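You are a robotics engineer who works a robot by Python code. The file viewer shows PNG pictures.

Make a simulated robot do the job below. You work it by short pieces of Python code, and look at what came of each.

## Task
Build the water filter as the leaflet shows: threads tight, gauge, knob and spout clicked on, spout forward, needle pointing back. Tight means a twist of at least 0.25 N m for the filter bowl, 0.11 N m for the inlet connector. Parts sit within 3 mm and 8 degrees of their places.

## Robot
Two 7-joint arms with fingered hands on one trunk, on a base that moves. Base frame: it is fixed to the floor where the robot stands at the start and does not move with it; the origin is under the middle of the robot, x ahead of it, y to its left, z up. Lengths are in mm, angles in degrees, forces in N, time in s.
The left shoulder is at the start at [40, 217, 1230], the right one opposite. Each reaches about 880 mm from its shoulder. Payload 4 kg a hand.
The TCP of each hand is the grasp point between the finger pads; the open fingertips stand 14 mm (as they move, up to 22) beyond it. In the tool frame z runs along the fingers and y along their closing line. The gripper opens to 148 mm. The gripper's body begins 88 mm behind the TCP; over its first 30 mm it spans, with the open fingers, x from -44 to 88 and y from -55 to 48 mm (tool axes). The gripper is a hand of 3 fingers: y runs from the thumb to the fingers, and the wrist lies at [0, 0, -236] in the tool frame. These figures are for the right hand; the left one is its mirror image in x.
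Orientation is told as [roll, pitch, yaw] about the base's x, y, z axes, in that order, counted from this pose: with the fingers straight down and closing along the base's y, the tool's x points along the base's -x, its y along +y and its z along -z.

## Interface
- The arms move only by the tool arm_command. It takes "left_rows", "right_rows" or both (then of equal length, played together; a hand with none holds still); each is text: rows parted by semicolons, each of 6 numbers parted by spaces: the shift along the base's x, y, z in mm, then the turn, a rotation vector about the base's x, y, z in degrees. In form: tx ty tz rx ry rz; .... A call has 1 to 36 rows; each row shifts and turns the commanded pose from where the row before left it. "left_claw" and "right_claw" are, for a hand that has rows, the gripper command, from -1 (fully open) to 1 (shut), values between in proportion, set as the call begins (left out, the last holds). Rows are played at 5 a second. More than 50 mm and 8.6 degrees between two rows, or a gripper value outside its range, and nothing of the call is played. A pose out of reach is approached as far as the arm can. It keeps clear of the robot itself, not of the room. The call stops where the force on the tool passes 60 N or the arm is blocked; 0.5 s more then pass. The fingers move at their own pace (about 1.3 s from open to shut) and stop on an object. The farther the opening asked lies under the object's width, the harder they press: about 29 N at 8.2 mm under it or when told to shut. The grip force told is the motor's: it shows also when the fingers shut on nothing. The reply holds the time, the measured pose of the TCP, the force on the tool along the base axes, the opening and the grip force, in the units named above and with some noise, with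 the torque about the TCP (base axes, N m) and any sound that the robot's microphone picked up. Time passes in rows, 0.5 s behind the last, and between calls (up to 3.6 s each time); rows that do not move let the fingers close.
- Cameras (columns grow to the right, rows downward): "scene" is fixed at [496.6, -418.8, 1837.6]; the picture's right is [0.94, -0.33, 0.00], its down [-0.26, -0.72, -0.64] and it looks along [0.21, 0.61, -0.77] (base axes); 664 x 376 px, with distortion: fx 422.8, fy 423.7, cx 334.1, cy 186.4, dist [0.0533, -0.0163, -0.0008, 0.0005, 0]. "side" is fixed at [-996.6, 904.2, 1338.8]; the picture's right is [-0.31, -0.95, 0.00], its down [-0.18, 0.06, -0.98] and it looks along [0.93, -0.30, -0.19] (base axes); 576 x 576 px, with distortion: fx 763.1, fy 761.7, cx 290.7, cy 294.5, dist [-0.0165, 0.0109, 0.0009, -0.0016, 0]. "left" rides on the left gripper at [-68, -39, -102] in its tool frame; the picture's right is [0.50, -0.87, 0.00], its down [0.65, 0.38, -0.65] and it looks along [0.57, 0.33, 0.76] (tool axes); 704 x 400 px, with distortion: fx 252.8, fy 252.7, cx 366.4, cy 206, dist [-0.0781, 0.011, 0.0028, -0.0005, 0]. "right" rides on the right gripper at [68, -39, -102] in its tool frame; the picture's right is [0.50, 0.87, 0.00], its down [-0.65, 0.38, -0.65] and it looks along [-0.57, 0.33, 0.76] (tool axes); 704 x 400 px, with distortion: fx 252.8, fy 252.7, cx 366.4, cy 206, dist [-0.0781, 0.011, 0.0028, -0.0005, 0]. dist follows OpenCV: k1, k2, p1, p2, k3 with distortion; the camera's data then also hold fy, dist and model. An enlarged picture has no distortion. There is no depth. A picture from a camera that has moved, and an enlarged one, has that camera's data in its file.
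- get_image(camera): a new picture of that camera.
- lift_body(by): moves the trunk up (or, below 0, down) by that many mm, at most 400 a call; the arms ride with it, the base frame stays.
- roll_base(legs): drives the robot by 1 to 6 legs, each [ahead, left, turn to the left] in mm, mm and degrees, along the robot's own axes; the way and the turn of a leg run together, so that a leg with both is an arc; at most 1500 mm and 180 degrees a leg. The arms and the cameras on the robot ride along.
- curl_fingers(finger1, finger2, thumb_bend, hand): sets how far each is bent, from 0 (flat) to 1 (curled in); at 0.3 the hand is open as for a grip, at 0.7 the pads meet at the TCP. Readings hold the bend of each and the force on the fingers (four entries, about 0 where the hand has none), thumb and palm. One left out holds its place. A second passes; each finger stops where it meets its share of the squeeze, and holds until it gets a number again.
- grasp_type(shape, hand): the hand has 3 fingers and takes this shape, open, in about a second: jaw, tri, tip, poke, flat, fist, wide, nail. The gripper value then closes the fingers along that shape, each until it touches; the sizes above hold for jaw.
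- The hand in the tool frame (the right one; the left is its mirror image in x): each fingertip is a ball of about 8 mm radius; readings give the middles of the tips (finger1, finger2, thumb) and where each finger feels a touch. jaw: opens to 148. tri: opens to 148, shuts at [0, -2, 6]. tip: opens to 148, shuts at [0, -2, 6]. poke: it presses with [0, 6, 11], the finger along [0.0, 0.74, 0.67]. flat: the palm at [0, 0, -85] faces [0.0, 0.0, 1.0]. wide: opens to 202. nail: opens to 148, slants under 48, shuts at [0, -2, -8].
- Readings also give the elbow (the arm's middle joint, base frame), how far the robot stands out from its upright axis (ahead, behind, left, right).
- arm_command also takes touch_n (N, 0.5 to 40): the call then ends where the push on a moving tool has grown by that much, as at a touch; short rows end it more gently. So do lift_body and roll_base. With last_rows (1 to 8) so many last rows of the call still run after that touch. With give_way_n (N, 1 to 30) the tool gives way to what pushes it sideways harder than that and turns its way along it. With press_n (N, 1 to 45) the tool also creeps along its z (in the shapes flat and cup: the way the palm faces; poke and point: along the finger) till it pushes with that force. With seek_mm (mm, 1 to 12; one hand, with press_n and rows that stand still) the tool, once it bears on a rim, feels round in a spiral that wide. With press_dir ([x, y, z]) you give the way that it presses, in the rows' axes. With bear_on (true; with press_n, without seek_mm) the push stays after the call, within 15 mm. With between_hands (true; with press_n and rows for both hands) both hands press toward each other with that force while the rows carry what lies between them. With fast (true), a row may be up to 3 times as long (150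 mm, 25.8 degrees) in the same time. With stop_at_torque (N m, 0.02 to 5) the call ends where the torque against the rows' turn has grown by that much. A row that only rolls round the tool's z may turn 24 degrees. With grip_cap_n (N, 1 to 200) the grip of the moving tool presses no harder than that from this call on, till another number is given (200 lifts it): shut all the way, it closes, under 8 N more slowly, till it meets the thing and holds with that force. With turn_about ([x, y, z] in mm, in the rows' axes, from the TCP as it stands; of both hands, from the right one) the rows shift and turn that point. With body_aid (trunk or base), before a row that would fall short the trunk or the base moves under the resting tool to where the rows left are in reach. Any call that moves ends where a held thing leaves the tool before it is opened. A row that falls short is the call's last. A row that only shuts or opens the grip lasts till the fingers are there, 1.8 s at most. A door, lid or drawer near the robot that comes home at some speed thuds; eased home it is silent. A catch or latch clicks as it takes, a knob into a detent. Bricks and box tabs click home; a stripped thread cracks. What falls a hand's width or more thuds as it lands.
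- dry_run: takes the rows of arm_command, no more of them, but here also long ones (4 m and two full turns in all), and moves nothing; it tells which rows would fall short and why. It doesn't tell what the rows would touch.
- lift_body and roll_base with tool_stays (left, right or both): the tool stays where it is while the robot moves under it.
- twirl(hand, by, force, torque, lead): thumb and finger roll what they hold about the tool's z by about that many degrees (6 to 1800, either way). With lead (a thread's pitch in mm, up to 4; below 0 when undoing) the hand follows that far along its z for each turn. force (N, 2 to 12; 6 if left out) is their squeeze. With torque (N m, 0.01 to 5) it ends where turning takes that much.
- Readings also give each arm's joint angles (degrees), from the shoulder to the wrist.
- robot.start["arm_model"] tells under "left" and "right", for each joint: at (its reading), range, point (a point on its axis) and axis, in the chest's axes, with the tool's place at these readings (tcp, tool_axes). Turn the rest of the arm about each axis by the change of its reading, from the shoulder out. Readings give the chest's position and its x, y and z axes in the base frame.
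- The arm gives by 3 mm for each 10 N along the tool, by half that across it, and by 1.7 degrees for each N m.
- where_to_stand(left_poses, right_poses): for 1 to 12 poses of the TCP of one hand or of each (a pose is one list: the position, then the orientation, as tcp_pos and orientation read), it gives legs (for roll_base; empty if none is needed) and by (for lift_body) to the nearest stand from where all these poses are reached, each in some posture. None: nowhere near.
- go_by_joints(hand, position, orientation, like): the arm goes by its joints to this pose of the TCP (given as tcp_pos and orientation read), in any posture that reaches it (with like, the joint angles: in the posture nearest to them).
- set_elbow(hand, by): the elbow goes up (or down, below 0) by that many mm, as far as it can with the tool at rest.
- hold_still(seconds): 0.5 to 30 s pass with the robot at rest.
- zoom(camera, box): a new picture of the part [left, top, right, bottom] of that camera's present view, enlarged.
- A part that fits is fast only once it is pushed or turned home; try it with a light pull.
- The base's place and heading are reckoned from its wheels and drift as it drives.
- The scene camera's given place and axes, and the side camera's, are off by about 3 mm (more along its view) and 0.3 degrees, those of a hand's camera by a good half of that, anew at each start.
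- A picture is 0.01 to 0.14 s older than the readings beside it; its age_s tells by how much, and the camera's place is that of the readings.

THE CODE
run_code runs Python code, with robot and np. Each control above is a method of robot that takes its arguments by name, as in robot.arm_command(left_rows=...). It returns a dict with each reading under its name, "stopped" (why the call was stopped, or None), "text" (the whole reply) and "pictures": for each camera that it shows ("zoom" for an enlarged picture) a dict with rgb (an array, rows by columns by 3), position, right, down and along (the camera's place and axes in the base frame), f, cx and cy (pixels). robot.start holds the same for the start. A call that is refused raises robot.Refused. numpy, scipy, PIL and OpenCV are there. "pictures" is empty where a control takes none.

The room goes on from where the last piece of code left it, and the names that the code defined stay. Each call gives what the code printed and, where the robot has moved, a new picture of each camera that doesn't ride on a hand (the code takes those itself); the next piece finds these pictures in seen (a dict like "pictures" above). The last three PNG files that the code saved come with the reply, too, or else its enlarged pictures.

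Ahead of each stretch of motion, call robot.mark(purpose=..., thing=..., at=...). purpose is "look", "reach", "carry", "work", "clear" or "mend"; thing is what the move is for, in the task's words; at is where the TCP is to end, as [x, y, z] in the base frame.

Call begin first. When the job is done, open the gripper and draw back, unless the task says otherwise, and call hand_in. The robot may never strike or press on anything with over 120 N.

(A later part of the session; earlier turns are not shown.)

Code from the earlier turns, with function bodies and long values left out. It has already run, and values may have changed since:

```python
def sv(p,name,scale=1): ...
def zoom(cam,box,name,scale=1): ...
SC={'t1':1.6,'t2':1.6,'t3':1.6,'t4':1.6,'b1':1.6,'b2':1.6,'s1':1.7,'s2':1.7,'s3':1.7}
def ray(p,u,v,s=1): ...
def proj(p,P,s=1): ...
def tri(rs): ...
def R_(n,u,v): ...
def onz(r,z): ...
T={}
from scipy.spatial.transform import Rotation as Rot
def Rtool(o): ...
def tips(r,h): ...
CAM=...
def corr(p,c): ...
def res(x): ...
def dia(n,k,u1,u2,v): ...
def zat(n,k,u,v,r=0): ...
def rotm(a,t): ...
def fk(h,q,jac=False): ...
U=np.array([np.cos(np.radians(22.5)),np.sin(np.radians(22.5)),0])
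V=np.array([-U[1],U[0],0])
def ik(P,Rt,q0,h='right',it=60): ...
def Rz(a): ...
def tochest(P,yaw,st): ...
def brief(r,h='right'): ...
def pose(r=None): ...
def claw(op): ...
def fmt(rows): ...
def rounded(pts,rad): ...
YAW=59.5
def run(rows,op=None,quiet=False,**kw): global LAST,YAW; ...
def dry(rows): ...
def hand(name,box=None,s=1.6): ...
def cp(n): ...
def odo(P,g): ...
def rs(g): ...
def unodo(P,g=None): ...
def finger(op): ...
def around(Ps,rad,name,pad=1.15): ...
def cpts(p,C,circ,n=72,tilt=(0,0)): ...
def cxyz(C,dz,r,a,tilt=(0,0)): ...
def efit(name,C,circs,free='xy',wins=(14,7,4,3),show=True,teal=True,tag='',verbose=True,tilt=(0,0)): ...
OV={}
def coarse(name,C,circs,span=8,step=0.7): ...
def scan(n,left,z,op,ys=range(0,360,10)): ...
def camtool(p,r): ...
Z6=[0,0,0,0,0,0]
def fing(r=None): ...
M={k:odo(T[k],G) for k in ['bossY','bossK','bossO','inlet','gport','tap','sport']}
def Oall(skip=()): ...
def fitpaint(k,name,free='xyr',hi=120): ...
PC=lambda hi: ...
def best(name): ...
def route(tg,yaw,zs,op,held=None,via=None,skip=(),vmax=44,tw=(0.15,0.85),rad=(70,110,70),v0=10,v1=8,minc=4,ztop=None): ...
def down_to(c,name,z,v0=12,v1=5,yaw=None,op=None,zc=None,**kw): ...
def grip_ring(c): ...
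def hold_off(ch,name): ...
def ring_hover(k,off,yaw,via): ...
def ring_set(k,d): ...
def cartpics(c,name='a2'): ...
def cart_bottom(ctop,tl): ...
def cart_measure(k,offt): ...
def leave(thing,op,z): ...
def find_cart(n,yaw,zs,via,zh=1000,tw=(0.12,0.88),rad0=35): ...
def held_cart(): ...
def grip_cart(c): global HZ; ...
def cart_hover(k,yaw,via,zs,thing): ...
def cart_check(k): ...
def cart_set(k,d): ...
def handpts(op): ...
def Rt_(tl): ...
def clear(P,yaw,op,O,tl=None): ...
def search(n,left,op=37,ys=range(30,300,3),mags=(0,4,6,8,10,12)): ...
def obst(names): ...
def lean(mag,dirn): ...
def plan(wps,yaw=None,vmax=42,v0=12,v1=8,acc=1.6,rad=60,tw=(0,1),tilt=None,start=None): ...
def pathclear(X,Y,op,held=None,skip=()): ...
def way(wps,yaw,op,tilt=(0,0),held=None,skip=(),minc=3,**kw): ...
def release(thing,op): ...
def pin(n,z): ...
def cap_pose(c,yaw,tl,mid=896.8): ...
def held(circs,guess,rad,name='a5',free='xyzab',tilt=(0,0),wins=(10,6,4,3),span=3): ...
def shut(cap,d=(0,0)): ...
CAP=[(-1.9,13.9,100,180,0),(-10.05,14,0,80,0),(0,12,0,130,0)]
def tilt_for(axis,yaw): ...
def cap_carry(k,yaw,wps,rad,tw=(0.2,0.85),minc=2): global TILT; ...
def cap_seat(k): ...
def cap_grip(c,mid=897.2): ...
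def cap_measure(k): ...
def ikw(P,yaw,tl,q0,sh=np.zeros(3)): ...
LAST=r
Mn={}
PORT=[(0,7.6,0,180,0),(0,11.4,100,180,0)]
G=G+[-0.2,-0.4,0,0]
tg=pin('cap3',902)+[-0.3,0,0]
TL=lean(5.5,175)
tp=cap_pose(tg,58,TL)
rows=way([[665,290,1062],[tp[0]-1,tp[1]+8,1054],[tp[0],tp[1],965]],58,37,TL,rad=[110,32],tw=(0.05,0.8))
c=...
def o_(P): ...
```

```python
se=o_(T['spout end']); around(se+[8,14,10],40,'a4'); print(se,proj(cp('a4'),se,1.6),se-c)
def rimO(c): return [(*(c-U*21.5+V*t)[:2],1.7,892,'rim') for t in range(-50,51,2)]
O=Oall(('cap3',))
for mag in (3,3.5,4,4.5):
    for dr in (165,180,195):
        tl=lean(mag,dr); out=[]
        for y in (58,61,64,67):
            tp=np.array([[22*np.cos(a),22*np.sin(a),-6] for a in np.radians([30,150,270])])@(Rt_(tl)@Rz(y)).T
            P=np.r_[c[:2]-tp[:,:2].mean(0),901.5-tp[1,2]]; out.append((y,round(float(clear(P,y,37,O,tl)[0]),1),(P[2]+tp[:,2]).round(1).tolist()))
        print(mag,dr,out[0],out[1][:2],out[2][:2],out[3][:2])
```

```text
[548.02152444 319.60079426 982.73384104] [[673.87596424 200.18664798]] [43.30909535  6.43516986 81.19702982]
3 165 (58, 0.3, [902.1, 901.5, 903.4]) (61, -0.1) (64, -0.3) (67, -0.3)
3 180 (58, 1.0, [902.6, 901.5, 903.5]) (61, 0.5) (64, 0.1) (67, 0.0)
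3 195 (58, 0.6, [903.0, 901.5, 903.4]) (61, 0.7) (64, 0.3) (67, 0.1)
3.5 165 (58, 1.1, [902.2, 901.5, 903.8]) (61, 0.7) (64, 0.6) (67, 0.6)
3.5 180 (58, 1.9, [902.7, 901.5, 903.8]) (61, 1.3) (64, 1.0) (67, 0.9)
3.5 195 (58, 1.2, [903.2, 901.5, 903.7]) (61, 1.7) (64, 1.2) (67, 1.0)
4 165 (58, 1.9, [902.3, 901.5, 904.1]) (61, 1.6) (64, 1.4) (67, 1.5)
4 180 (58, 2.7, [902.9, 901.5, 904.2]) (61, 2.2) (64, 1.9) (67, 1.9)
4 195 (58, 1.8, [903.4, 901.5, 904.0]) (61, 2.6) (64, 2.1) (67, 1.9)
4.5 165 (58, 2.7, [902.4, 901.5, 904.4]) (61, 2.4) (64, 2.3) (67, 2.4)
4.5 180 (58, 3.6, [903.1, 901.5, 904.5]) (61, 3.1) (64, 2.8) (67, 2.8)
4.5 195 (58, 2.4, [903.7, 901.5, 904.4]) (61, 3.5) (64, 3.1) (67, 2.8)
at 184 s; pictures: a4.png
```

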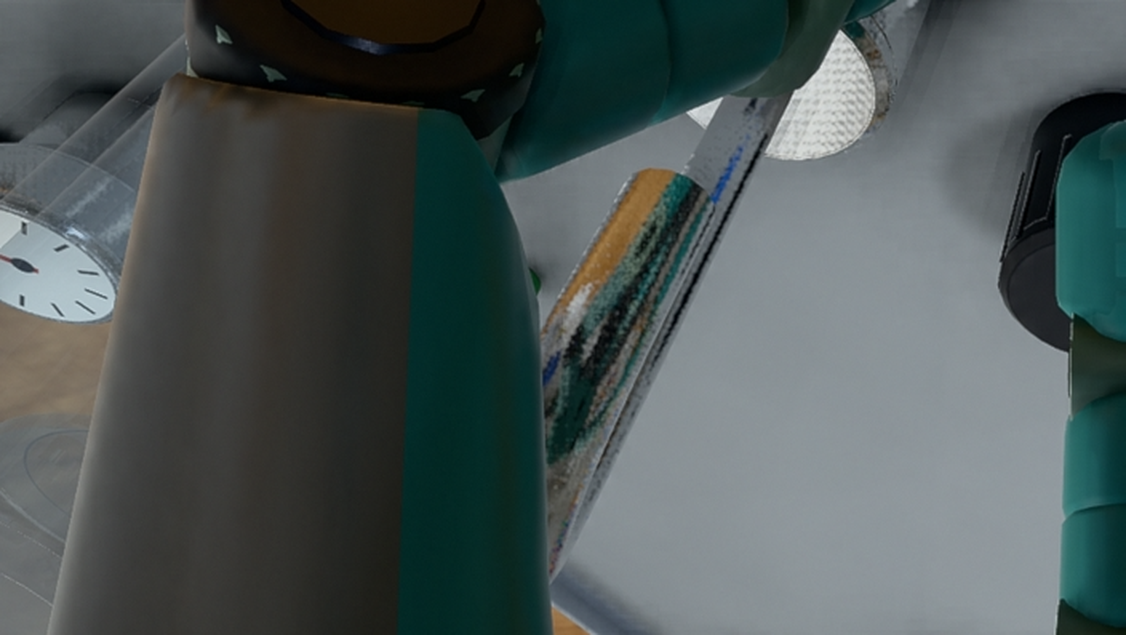

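```python
TILT=lean(4.1,180); tp=cap_pose(c,60,TILT)
r=down_to(tp,'a2',917,v0=9,v1=5,yaw=60)
around(c,21,'a2'); OV.clear(); c=efit('a2',coarse('a2',c,CAP,3,0.5),CAP,'xyz',wins=(6,4,3)); d=cap_pose(c,YAW,TILT)-best('a2')[1]; print(d.round(1))
if np.linalg.norm(d[:2])<3:
    r=run([[d[0]*.7,d[1]*.7,-3,0,0,0],[0,0,-3,0,0,0]]+[[0,0,-1.5,0,0,0]]*5,touch_n=2); fing()
    around(c,24,'a2'); OV.clear(); c=efit('a2',coarse('a2',c,CAP,3,0.5),CAP,'xyz',wins=(6,4,3)); print(c-best('a2')[1])
zoom('side',[280,290,380,390],'a3',1.7)
```

```text
t 185.1 stop None tcp [505.2, 311.9, 917.2] [-3.7, -1.8, 59.9] F [-0.1, 0.2, 0.4] M [-0.03, -0.01, -0.04] w 38.6 g 0.1 q [76.7, 34.7, -114.7, 135.3, -151.6, 96.5, 167.3]
  > right joints allow a turn about the tool's z of: [20.0, -360.0]
a2  C [504.81 312.76 902.19] d [ 0.1  -0.41  0.65] tilt [0 0] r [13.9 14.  12. ] n 91/119 med 0.26
[ -0.5   0.8 -15. ]
t 187.0 stop stopped in row 7 (right hand): the force on the tool changed by as much as was asked; the commanded pose now lies on the row's line, as far along as the tool got tcp [505.0, 313.5, 907.0] [-3.6, -1.8, 60.2] F [-0.5, 0.6, 2.1] M [-0.01, 0.04, 0.02] w 38.3 g 0.1 q [75.3, 34.4, -114.9, 133.8, -152.6, 95.8, 167.0]
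  > right_touch: [[20.1, 11.1, 11.0], -, -]
  > right joints allow a turn about the tool's z of: [20.0, -360.0]
  > stopped in row 7 (right hand): the force on the tool changed by as much as was asked; the commanded pose now lies on the row's line, as far along as the tool got
   tips [[23.2, 14.1, 6.2], [-22.9, 12.8, 5.9], [-0.4, -25.9, 6.1]] ff [1.8, 0.0, 0.0, 0.1, 0.0, 0.0]
a2  C [504.83 312.43 901.97] d [ 0.01  0.17 -0.22] tilt [0 0] r [13.9 14.  12. ] n 108/119 med 0.24
[ 1.37084992 -0.97195441 -4.49293112]
at 187 s; pictures: scene, side, a2.png, a3.png
```

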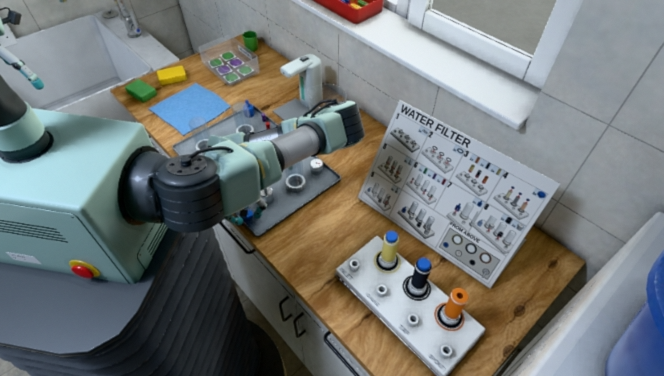

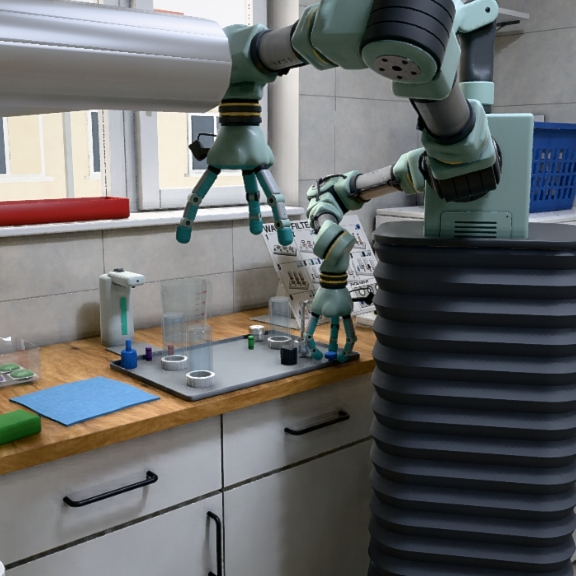

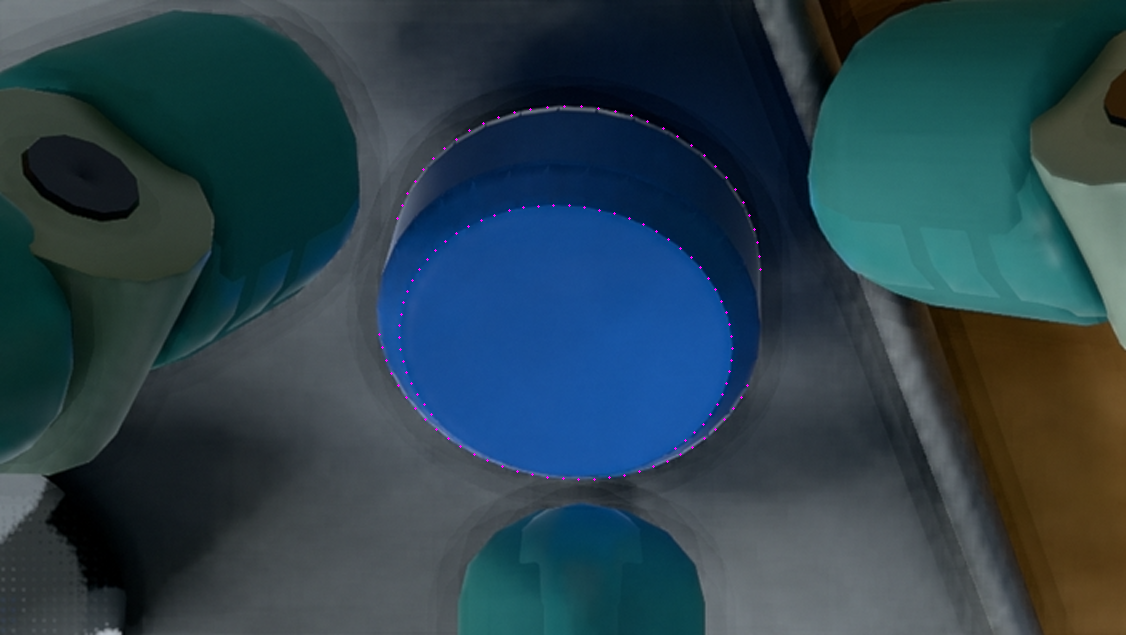

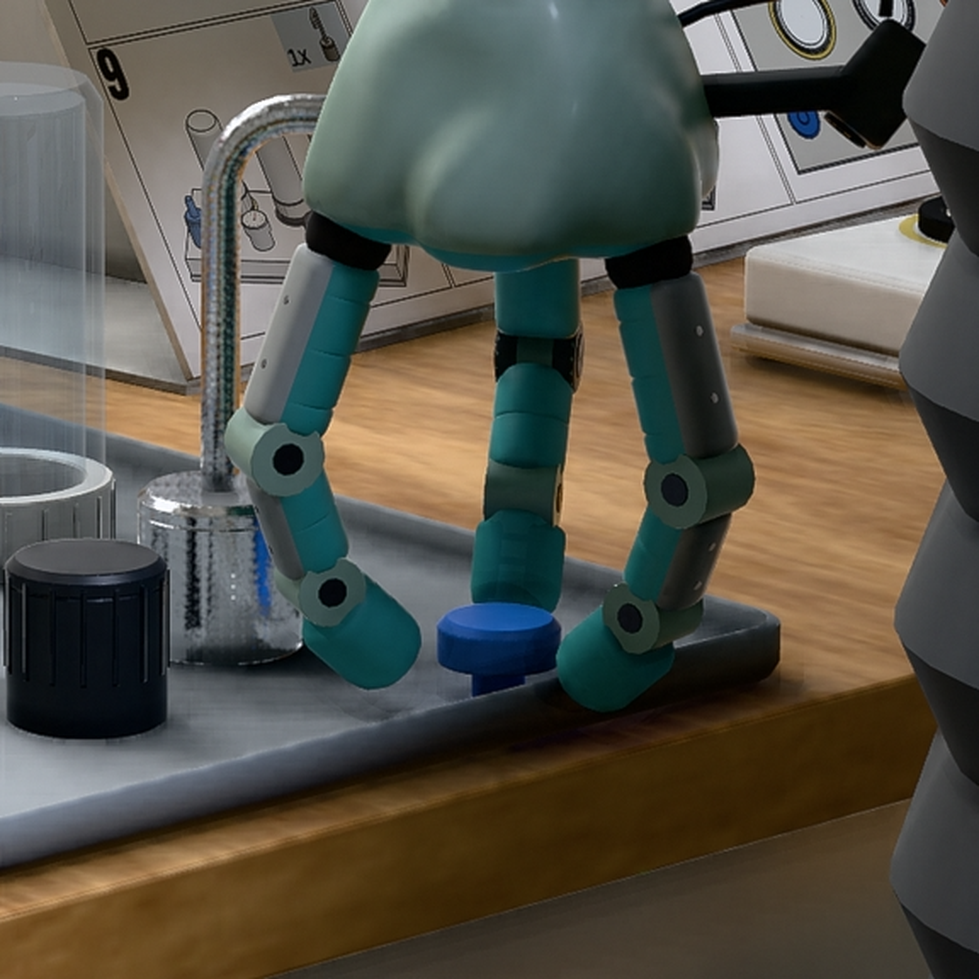

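```python
r=run([[0.8,-0.7,4.3,0,0,0]]); fing(); print(r.get('right_touch'))
r=run([Z6],op=0,grip_cap_n=6); fing()
ch=held(CAP,np.array([0,0,-9.0]),24)
zoom('side',[280,290,380,390],'a3',1.7)
```

```text
t 187.6 stop None tcp [505.9, 311.8, 910.8] [-3.6, -1.9, 60.2] F [0.4, -0.3, -0.6] M [0.01, 0.03, 0.06] w 38.2 g 0.1 q [75.7, 34.7, -114.8, 134.5, -152.5, 96.3, 167.0]
  > right joints allow a turn about the tool's z of: [20.0, -360.0]
   tips [[24.3, 13.6, 6.9], [-22.9, 12.8, 5.9], [-0.4, -25.9, 6.1]] ff [0.1, 0.1, 0.1, 0.0, 0.0, 0.0]
None
t 189.2 stop None tcp [504.8, 311.8, 912.1] [-3.7, -2.0, 60.1] F [-0.3, 0.0, 4.0] M [0.05, 0.01, 0.01] w 21.1 g 5.4 q [75.9, 34.6, -114.7, 134.6, -152.4, 96.4, 167.1]
  > right_mean force: [0.13, 0.14, 1.25]
  > right_touch: [[10.6, 5.7, 8.3], [-10.4, 5.1, 10.7], [-0.3, -14.2, 11.6]]
  > right joints allow a turn about the tool's z of: [20.0, -360.0]
   tips [[15.2, 8.0, 5.3], [-14.1, 6.6, 4.8], [0.6, -14.7, 3.9]] ff [2.9, 3.9, 0.0, 0.0, 2.5, 0.0]
a5 held C [508.58 312.06 902.51] d [ 0.1   0.08 -1.07] tilt [-1.2  9. ] r [13.9 14.  12. ] n 42/119 med 0.26
   in hand [  1.57  -2.57 -10.29] axis [ 0.131 -0.188  0.973]
at 189 s; pictures: scene, side, a5.png, a3.png
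```

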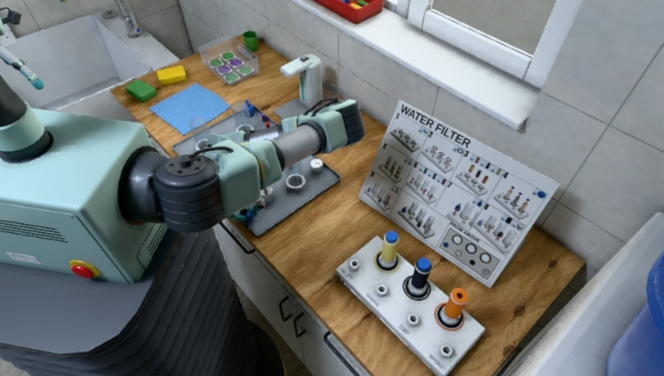

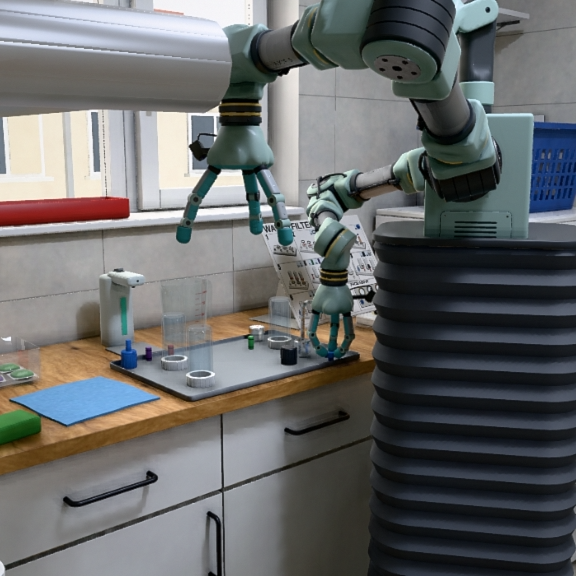

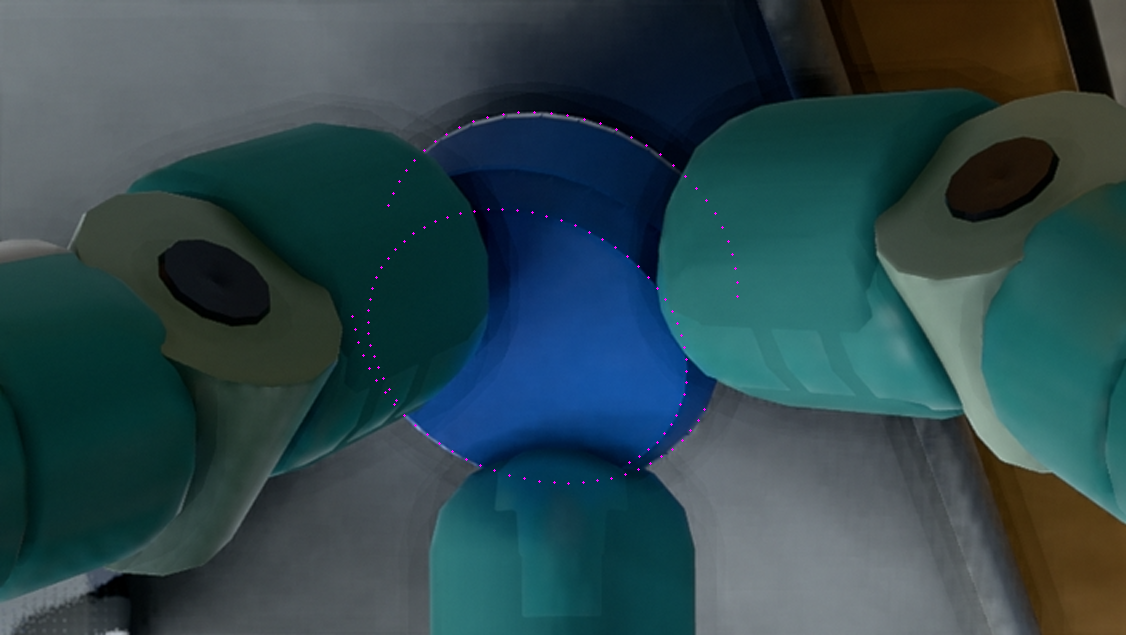

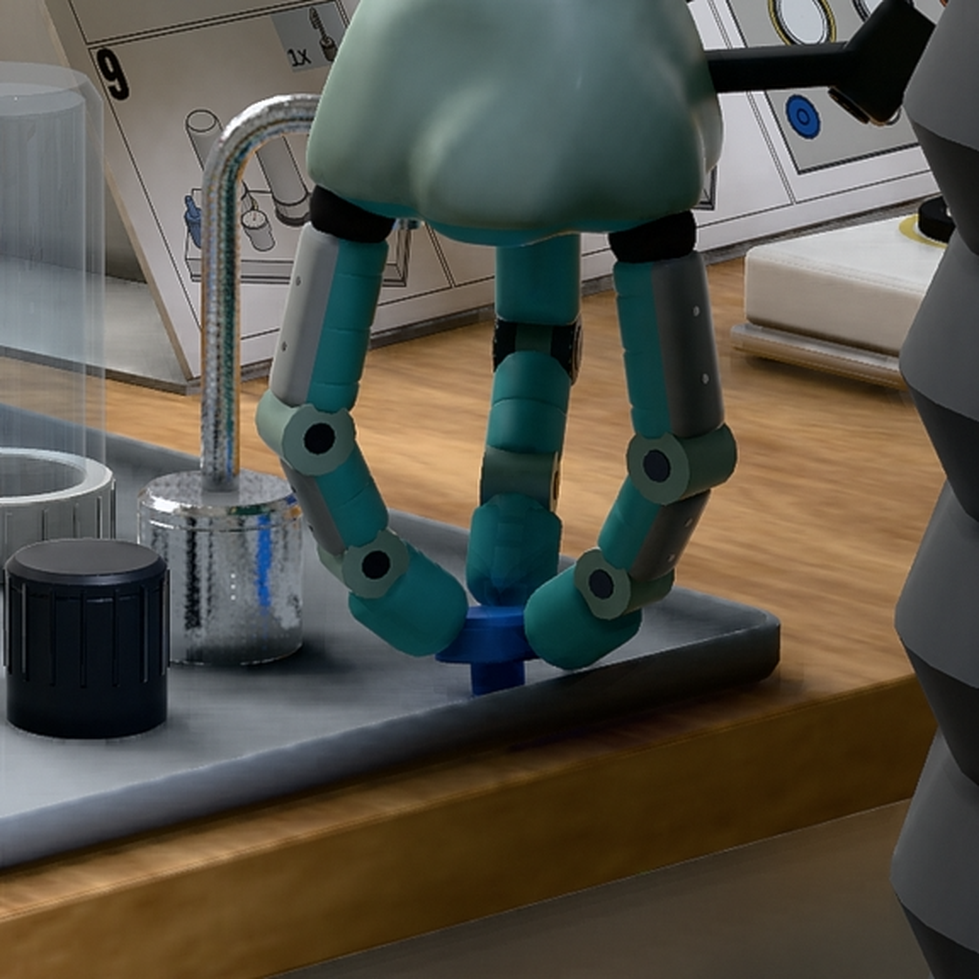

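```python
robot.mark(purpose='mend',thing='third cartridge cap',at=[505,313,908])
r=run([Z6,Z6],op=31.5); fing()
around(c,24,'a2'); OV.clear(); c=efit('a2',coarse('a2',c,CAP,3,0.5),CAP,'xyz',wins=(6,4,3)); print(c-best('a2')[1]); c_=efit('a2',c,CAP,'xyzab',wins=(4,3),show=False)
zoom('side',[280,290,380,390],'a3',1.7)
```

```text
t 190.4 stop None tcp [504.9, 312.8, 910.4] [-3.8, -1.9, 60.0] F [0.6, 0.5, -0.4] M [-0.01, -0.04, -0.01] w 30.7 g 0.0 q [75.7, 34.6, -114.8, 134.5, -152.5, 96.3, 167.1]
  > right_mean force: [0.33, -0.13, 1.83]
  > right_touch: [[16.6, 14.4, 14.8], -, -]
  > right joints allow a turn about the tool's z of: [20.0, -360.0]
   tips [[20.1, 10.8, 6.2], [-20.5, 11.2, 6.0], [-0.4, -22.8, 6.1]] ff [0.3, 0.0, 0.0, 0.0, 0.0, 0.1]
a2  C [505.24 311.17 902.49] d [-0.09 -0.25  0.53] tilt [0 0] r [13.9 14.  12. ] n 80/119 med 0.54
[-0.49123781 -0.17097608 -8.37977812]
a2  C [505.27 311.21 902.37] d [ 0.03  0.04 -0.13] tilt [1.3 0.8] r [13.9 14.  12. ] n 95/119 med 0.30
at 191 s; pictures: scene, side, a2.png, a3.png
```

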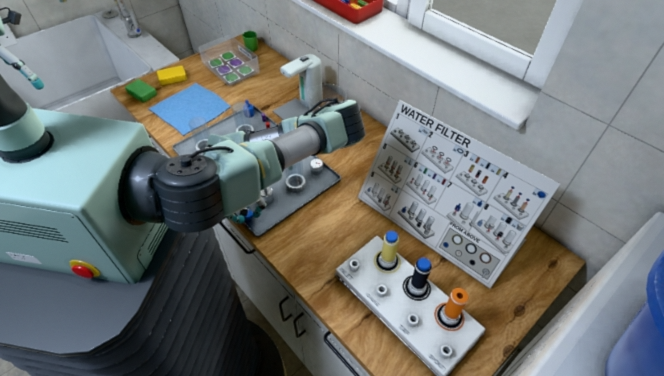

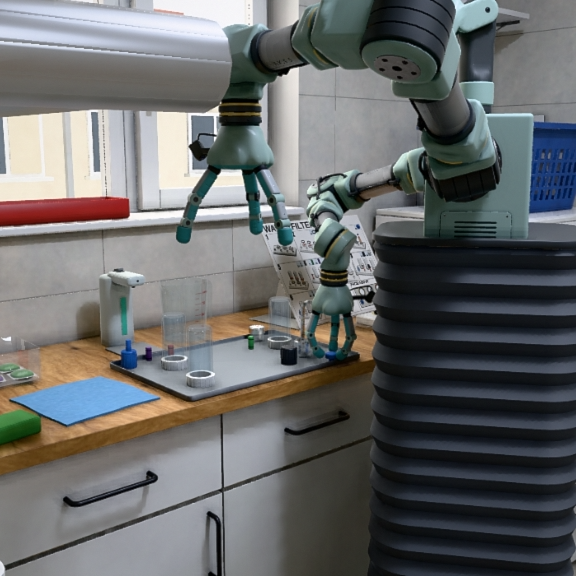

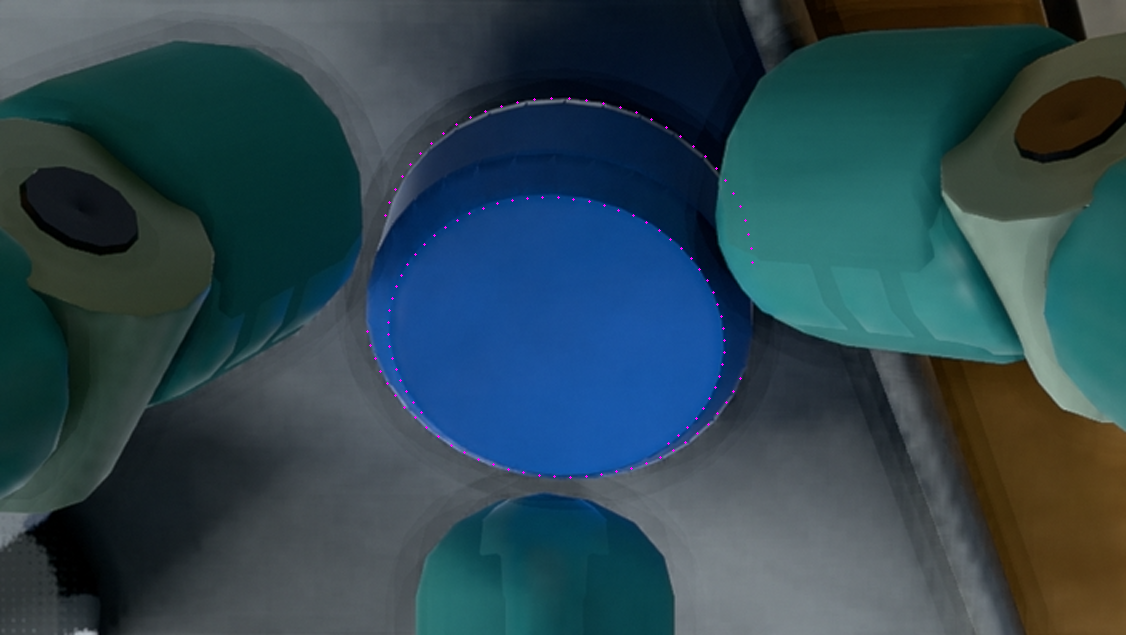

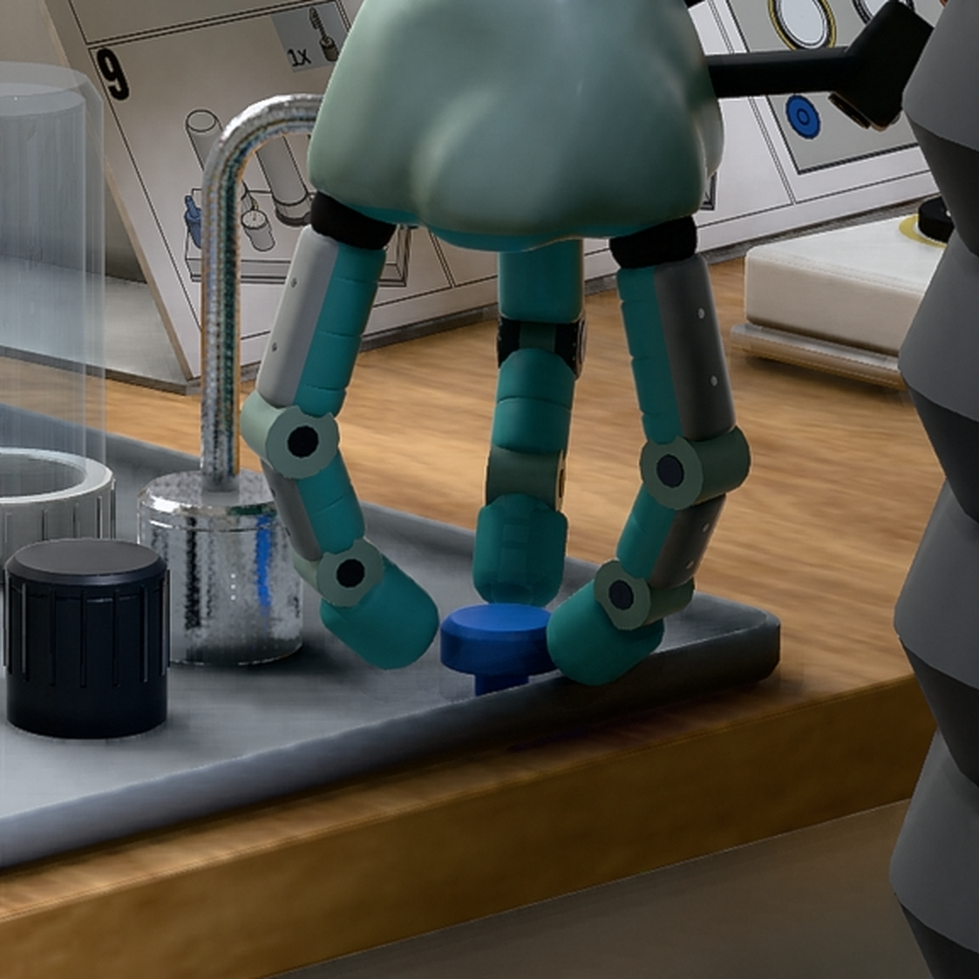

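```python
sb=o_(T['spout base']); e=(se-sb)*[1,1,0]; Ls=np.linalg.norm(e); e/=Ls
SP=[sb*[1,1,0]+[0,0,z] for z in np.arange(920,997,3)]+[sb*[1,1,0]+e*(15-15*np.cos(a))+[0,0,996+15*np.sin(a)] for a in np.linspace(0,np.pi/2,8)]+[sb*[1,1,0]+e*t+[0,0,1011] for t in np.linspace(15,Ls-15,5)]+[sb*[1,1,0]+e*(Ls-15+15*np.sin(a))+[0,0,996+15*np.cos(a)] for a in np.linspace(0,np.pi/2,8)]+[se*[1,1,0]+[0,0,z] for z in np.arange(984,997,3)]
SP=np.array(SP); rim_u=(np.array([504.8,312.9,0])@U)-21.7
def dense(op):
    b,j2,j3,tp=finger(op); S=[]
    prof=[(*(tp+(j3-tp)*t),8.7+1.3*t) for t in (0,.25,.5,.75,1)]+[(tp[0]-1,12.5,3)]+[(*(j3+(j2-j3)*t),9.5) for t in (.25,.5,.75)]+[(*j2,11.5)]+[(*(j2+(b-j2)*t),10) for t in np.linspace(.12,1,8)]
    for ang in (30,150,270):
        for r,z,s in prof: S.append((r*np.cos(np.radians(ang)),r*np.sin(np.radians(ang)),-z,s))
    return np.vstack([S,handpts(op)[30:]])
DS={op:dense(op) for op in (26,32,34,36)}
def cl3(P,yaw,tl,op):
    S=DS[op]; W=S[:,:3]@(Rt_(tl)@Rz(yaw)).T+P
    ds=(np.linalg.norm(W[:,None]-SP[None],axis=2).min(1)-4.4-S[:,3]).min()
    du=np.maximum(abs(W@U-rim_u)-1.6,0); dr=(np.hypot(du,np.maximum(W[:,2]-894,0))-S[:,3]).min()
    db=(np.hypot(np.maximum(np.linalg.norm(W[:,:2]-sb[:2],axis=1)-19,0),np.maximum(W[:,2]-920,0))-S[:,3]).min()
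    return ds,dr,db
print('now',np.round(cl3(best('a2')[0],YAW,TILT,32),1))
def tipz(yaw,tl): return np.array([[21*np.cos(a),21*np.sin(a),-6] for a in np.radians([30,150,270])])@(Rt_(tl)@Rz(yaw)).T
for mag in (6,8,9,10,11,12,14):
    res=[]
    for y in range(90,145,2):
        for dr in range(120,300,10):
            tl=lean(mag,dr); tp=tipz(y,tl)
            for top in (900,901.5):
                P=np.r_[c[:2]-tp[:,:2].mean(0),top-tp[:,2].max()]
                if (P[2]+tp[:,2]).min()<893.6: continue
                a=cl3(P,y,tl,32); res.append((round(min(a[0],a[1]+1.5,a[2]),1),y,dr,top,np.round(a,1).tolist(),(P[2]+tp[:,2]).round(1).tolist()))
    res.sort(reverse=True); print(mag,res[0],res[1][:4],res[2][:4]) if res else None
```

```text
now [ 3.9 -0.3 35.1]
6 (np.float64(1.7), 112, 150, 901.5, [2.3, 0.2, 11.9], [898.0, 901.0, 901.5]) (np.float64(1.7), 112, 140, 901.5) (np.float64(1.6), 112, 160, 901.5)
8 (np.float64(2.3), 108, 140, 901.5, [2.6, 0.8, 12.9], [897.0, 901.3, 901.5]) (np.float64(2.2), 108, 130, 901.5) (np.float64(2.1), 108, 120, 901.5)
9 (np.float64(2.4), 106, 120, 901.5, [3.1, 0.9, 11.9], [896.0, 901.5, 899.9]) (np.float64(2.3), 106, 130, 901.5) (np.float64(2.0), 106, 140, 901.5)
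10 (np.float64(2.2), 106, 130, 901.5, [4.3, 0.7, 12.7], [895.7, 901.5, 900.8]) (np.float64(2.1), 106, 120, 901.5) (np.float64(2.0), 104, 130, 901.5)
11 (np.float64(2.1), 104, 120, 901.5, [4.7, 0.6, 12.4], [894.8, 901.5, 899.8]) (np.float64(2.0), 104, 130, 901.5) (np.float64(1.9), 106, 140, 901.5)
12 (np.float64(2.1), 104, 120, 901.5, [6.1, 0.6, 12.1], [894.2, 901.5, 899.7]) (np.float64(2.0), 104, 130, 901.5) (np.float64(1.8), 102, 120, 901.5)
14 (np.float64(1.7), 102, 130, 901.5, [6.9, 0.2, 14.3], [893.7, 901.5, 901.2]) (np.float64(1.4), 100, 130, 901.5) (np.float64(0.9), 98, 130, 901.5)
at 191 s; pictures: none, as the robot has not moved
```

```python
def pose_at(y,tl,top,du=0.7):
    tp=tipz(y,tl); return np.r_[c[:2]-tp[:,:2].mean(0)+U[:2]*du,top-tp[:,2].max()]
for y in range(60,116,6):
    out=[]
    for mag,dr in [(4,180),(6,170),(8,165),(10,160),(10,180),(9,145),(8,140)]:
        tl=lean(mag,dr); tp=tipz(y,tl); P=np.r_[c[:2]-tp[:,:2].mean(0),905-tp[1,2]]
        out.append('%d/%d:%.1f,%.1f'%(mag,dr,*cl3(P,y,tl,34)[:2]))
    print(y,' '.join(out))
for y,mag,dr in [(108,8,140),(108,9,140),(110,8,145),(112,7,150),(114,7,160),(116,8,170),(118,8,180)]:
    tl=lean(mag,dr); P=pose_at(y,tl,901); print(y,mag,dr,np.round(cl3(P,y,tl,32),1),np.round(cl3(P,y,tl,26),1),(P[2]+tipz(y,tl)[:,2]).round(1))
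```

```text
60 4/180:4.3,1.3 6/170:8.3,1.3 8/165:12.1,1.3 10/160:15.6,1.3 10/180:15.9,1.1 9/145:11.2,1.4 8/140:8.7,1.4
66 4/180:6.2,1.3 6/170:9.3,1.3 8/165:12.4,1.3 10/160:11.9,1.3 10/180:16.0,1.2 9/145:8.8,1.4 8/140:8.0,1.5
72 4/180:5.9,1.4 6/170:8.2,1.3 8/165:7.8,1.3 10/160:7.4,1.4 10/180:11.3,1.2 9/145:4.3,1.5 8/140:3.7,1.5
78 4/180:4.1,1.4 6/170:3.7,1.4 8/165:3.4,1.4 10/160:3.2,1.4 10/180:6.8,1.3 9/145:0.2,1.5 8/140:-0.4,1.5
84 4/180:-0.3,1.4 6/170:-0.5,1.4 8/165:-0.6,1.4 10/160:-0.5,1.5 10/180:2.6,1.3 9/145:-3.3,1.6 8/140:-3.9,1.6
90 4/180:-4.3,1.6 6/170:-4.2,1.6 8/165:-3.8,1.7 10/160:-2.9,1.8 10/180:-0.9,1.8 9/145:-5.1,1.8 8/140:-5.7,1.8
96 4/180:-7.3,2.3 6/170:-6.3,2.3 8/165:-5.1,2.4 10/160:-3.3,2.4 10/180:-2.9,2.2 9/145:-4.3,2.5 8/140:-5.1,2.5
102 4/180:-7.8,2.8 6/170:-5.6,2.8 8/165:-3.7,2.9 10/160:-1.3,2.9 10/180:-2.5,2.7 9/145:-1.4,3.0 8/140:-2.3,3.1
108 4/180:-5.3,3.6 6/170:-2.6,3.7 8/165:-0.5,3.4 10/160:2.1,2.7 10/180:0.0,3.6 9/145:2.6,2.2 8/140:1.5,2.4
114 4/180:-1.5,3.2 6/170:1.3,2.2 8/165:3.6,1.4 10/160:6.2,0.5 10/180:3.7,1.9 9/145:6.8,0.2 8/140:5.7,0.4
108 8 140 [ 2.6  1.  12.2] [ 2.9  2.3 14.2] [896.5 900.8 901. ]
108 9 140 [ 3.8  0.7 12.2] [ 4.2  2.  14.2] [896.  900.8 901. ]
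110 8 145 [ 3.6  0.2 11.8] [ 4.   1.6 13.8] [896.4 900.6 901. ]
112 7 150 [ 3.5 -0.1 11.3] [ 3.8  1.2 13.4] [896.9 900.4 901. ]
114 7 160 [ 4.1 -0.8 11.3] [ 4.5  0.5 13.5] [896.7 899.8 901. ]
116 8 170 [ 5.7 -2.  11.7] [ 6.1 -0.6 13.9] [896.  898.9 901. ]
118 8 180 [ 6.  -2.5 11.8] [ 6.4 -1.1 14. ] [895.9 898.3 901. ]
at 191 s; pictures: none, as the robot has not moved
```

```python
def capd(P,yaw,tl,op):
    S=DS[op]; W=S[:,:3]@(Rt_(tl)@Rz(yaw)).T+P
    return (np.hypot(np.maximum(np.linalg.norm(W[:,:2]-c[:2],axis=1)-13.4,0),np.maximum(W[:,2]-901.6,0))-S[:,3]).min()
def wp(off,low,y,mag,dr):
    tl=lean(mag,dr); tp=tipz(y,tl); return np.r_[c[:2]-tp[:,:2].mean(0)+off*np.array([np.cos(np.radians(185)),np.sin(np.radians(185))]),low-tp[:,2].min()],y,tl
W_=[(best('a2')[0],YAW,TILT),wp(0,909,62,5,178),wp(1.5,913.5,68,6,175),wp(6,914.5,75.5,7.5,170),wp(12,914.5,83,8.5,165),wp(16,914.5,91,9,160),wp(16,914.5,99,9,155),wp(12,914,106,9,150),wp(6,913.5,112,9,146),wp(1,913,115,9,143),wp(0,910,115,9,143)]
for a,b in zip(W_[:-1],W_[1:]):
    m=[(*cl3(a[0]*(1-t)+b[0]*t,a[1]*(1-t)+b[1]*t,a[2]*(1-t)+b[2]*t,32),capd(a[0]*(1-t)+b[0]*t,a[1]*(1-t)+b[1]*t,a[2]*(1-t)+b[2]*t,32)) for t in (.33,.66,1)]
    print(b[1],np.round(np.min(m,0),1))
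for low,y in [(906,113),(902,111),(899,110),(896.3,109)]:
    a=wp(-0.7,low,y,8.5,141); print(low,np.round(cl3(*a,32),1),round(capd(*a,32),1),(a[0][2]+tipz(*a[1:])[:,2]).round(1))
def rows_of(W): 
    Rs=[Rot.from_matrix(Rt_(w[2])@Rz(w[1])) for w in W]; Rs[0]=pose()[1]
    return [np.r_[W[i+1][0]-W[i][0],np.degrees((Rs[i+1]*Rs[i].inv()).as_rotvec())] for i in range(len(W)-1)]
rows=rows_of(W_); print(max(np.linalg.norm(r[3:]) for r in rows)); dry(rows)
```

```text
62 [ 5.2  1.6 35.8  1.8]
68 [10.8  6.9 39.5  5.3]
75.5 [ 8.2 10.2 39.3  8.4]
83 [ 6.7 11.9 38.8  8.5]
91 [ 5.5 11.  37.5  9. ]
99 [ 4.9 10.8 34.   9.4]
106 [ 5.  10.3 28.3  8.7]
112 [ 4.9 10.1 21.9  8.3]
115 [ 5.4 10.5 17.2  6.9]
115 [ 5.6  8.4 15.   4.3]
906 [ 4.1  5.6 13.3] 1.9 [906.  910.7 910.6]
902 [ 3.7  3.2 13. ] 1.1 [902.  906.7 906.7]
899 [ 3.4  1.9 12.5] 1.1 [899.  903.6 903.7]
896.3 [ 3.6  0.5 12. ] 1.2 [896.3 900.9 901. ]
8.10918525454553
dry: every row is in reach
right fingertips at the last pose, as now bent (base frame): [[503.0, 289.0, 915.0], [487.0, 325.0, 909.0], [526.0, 322.0, 915.0]]
at 191 s; pictures: scene, side
```

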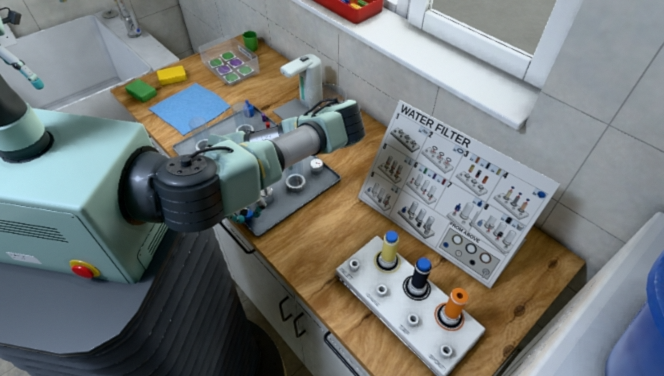

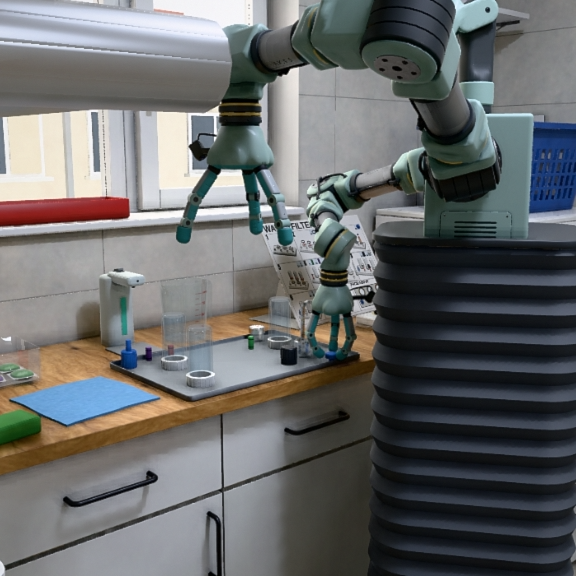

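```python
r=run([x/2 for x in rows for _ in (0,1)]); TILT=W_[-1][2]
around(c,22,'a2'); OV.clear(); c=efit('a2',coarse('a2',c,CAP,3,0.5),CAP,'xyz',wins=(6,4,3)); print(c-best('a2')[1],best('a2'))
zoom('side',[280,290,380,390],'a3',1.7)
```

```text
t 195.2 stop None tcp [503.9, 313.9, 918.7] [-3.9, 8.2, 115.0] F [-0.6, 0.2, -0.6] M [0.01, -0.04, -0.01] w 31.4 g 0.1 q [87.5, 25.3, -126.5, 131.5, -138.7, 85.9, 121.0]
  > right joints allow a turn about the tool's z of: [80.0, -310.0]
a2  C [504.41 312.05 902.49] d [ 0.17 -0.12 -0.01] tilt [0 0] r [13.9 14.  12. ] n 97/119 med 0.28
[  1.48110716  -1.4585912  -17.20211392] (array([503.41315564, 313.70597123, 919.19427668]), array([502.92631128, 313.51194246, 919.68855335]))
at 195 s; pictures: scene, side, a2.png, a3.png
```

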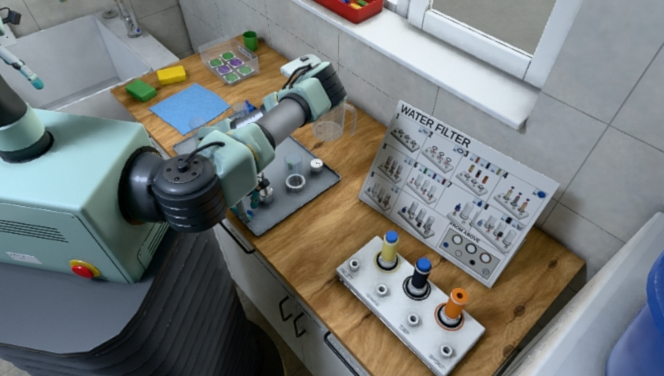

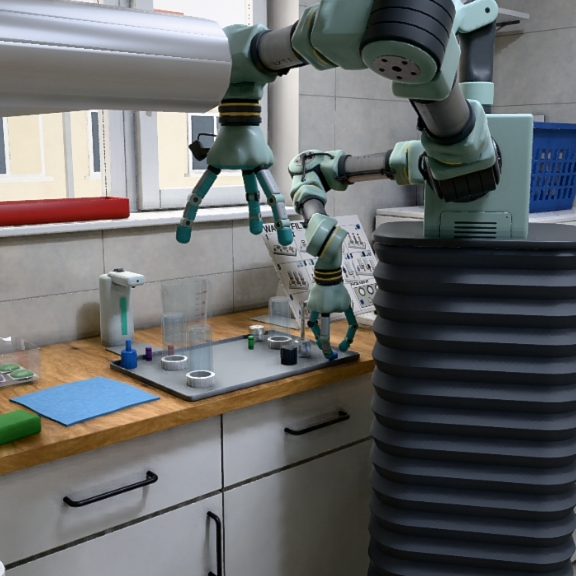

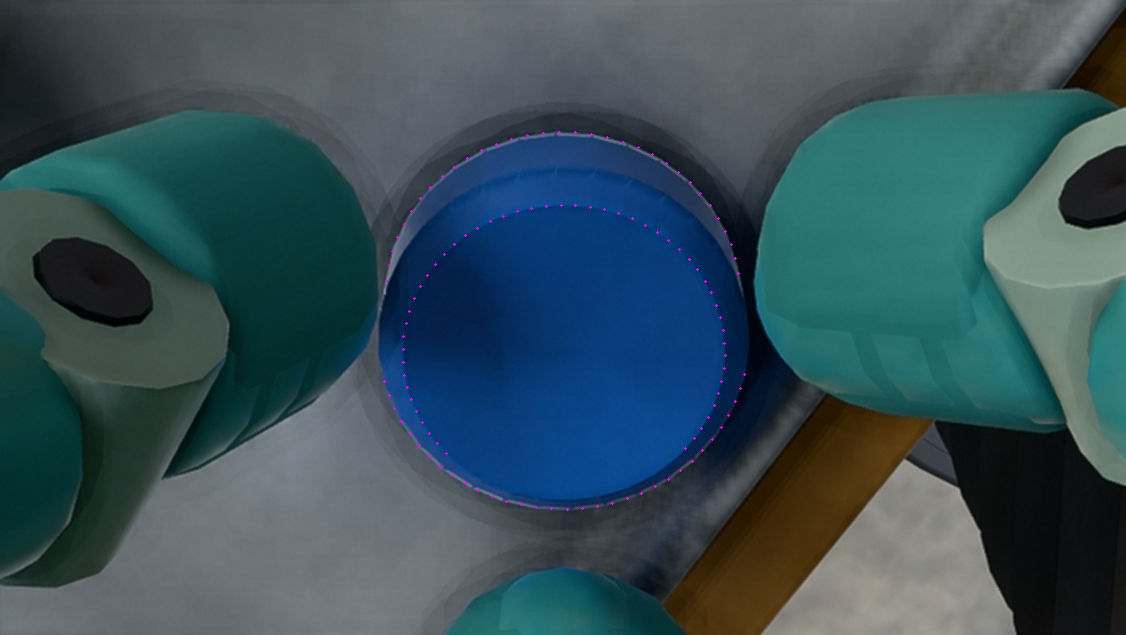

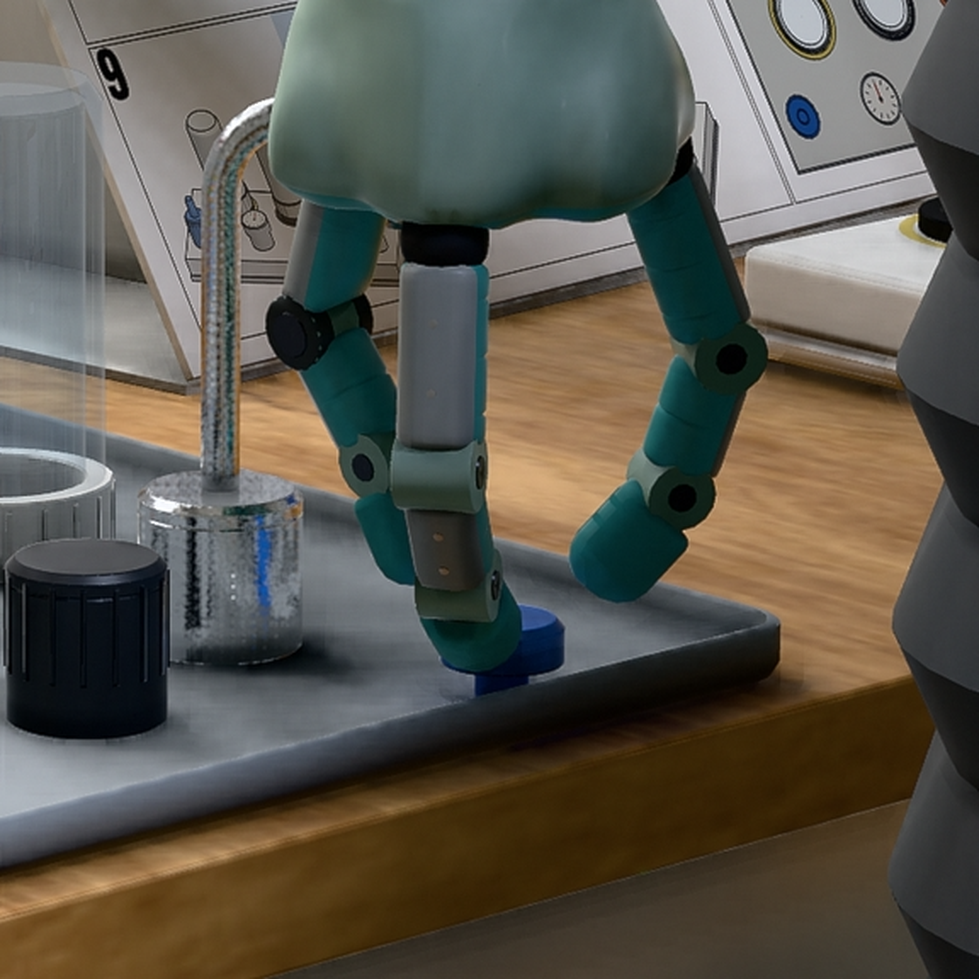

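```python
W_=[(best('a2')[1],YAW,TILT),wp(-0.4,907,114,8.8,142),wp(-0.5,903.3,112,8.6,141),wp(-0.5,899.8,110.3,8.5,141),wp(-0.5,896.6,109,8.5,141)]
r=run(rows_of(W_),touch_n=2); TILT=W_[-1][2]; fing()
around(c,22,'a2'); OV.clear(); c=efit('a2',coarse('a2',c,CAP,3,0.5),CAP,'xyz',wins=(6,4,3)); d=c-best('a2')[1]; print(d,c-W_[-1][0])
if d[2]>-5.5:
    r=run([Z6],op=0,grip_cap_n=9); fing(); ch=held(CAP,np.array([0,0,-3.0]),22)
zoom('side',[280,290,380,390],'a3',1.7)
```

```text
t 196.4 stop None tcp [505.7, 311.9, 905.0] [-4.4, 7.0, 108.8] F [0.9, 0.6, -0.3] M [-0.02, -0.03, 0.0] w 31.4 g 0.1 q [84.7, 26.7, -126.0, 130.6, -141.8, 86.5, 126.1]
  > right joints allow a turn about the tool's z of: [80.0, -320.0]
   tips [[21.2, 11.5, 5.9], [-20.2, 12.5, 6.2], [-0.4, -22.8, 6.1]] ff [0.0, 0.1, 0.0, 0.0, 0.0, 0.1]
a2  C [505.81 313.   902.16] d [-0.09 -0.06 -0.32] tilt [0 0] r [13.9 14.  12. ] n 92/119 med 0.25
[-0.10754805 -0.38238045 -3.47831325] [ 1.59806658  0.34166051 -3.47420522]
t 197.4 stop None tcp [505.8, 311.9, 904.8] [-4.4, 7.0, 108.8] F [-0.1, 0.1, 1.0] M [0.01, 0.01, -0.05] w 26.3 g 9.2 q [84.6, 26.7, -126.0, 130.6, -141.8, 86.5, 126.1]
  > right_mean force: [0.24, -0.04, 0.05]
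  > right_touch: [[13.6, 6.9, 5.0], [-11.8, 6.3, 5.8], [0.8, -14.7, 5.2]]
  > right joints allow a turn about the tool's z of: [80.0, -320.0]
   tips [[18.1, 9.7, 4.9], [-15.3, 9.2, 6.4], [-0.8, -19.6, 5.6]] ff [7.7, 7.3, 0.1, 0.0, 7.4, 0.0]
a5 held C [507.48 311.39 903.43] d [ 0.12 -0.12  0.96] tilt [0.7 0.4] r [13.9 14.  12. ] n 68/119 med 0.25
   in hand [-1.99 -0.59 -2.32] axis [-0.135 -0.079  0.988]
at 197 s; pictures: scene, side, a2.png, a5.png, a3.png
```

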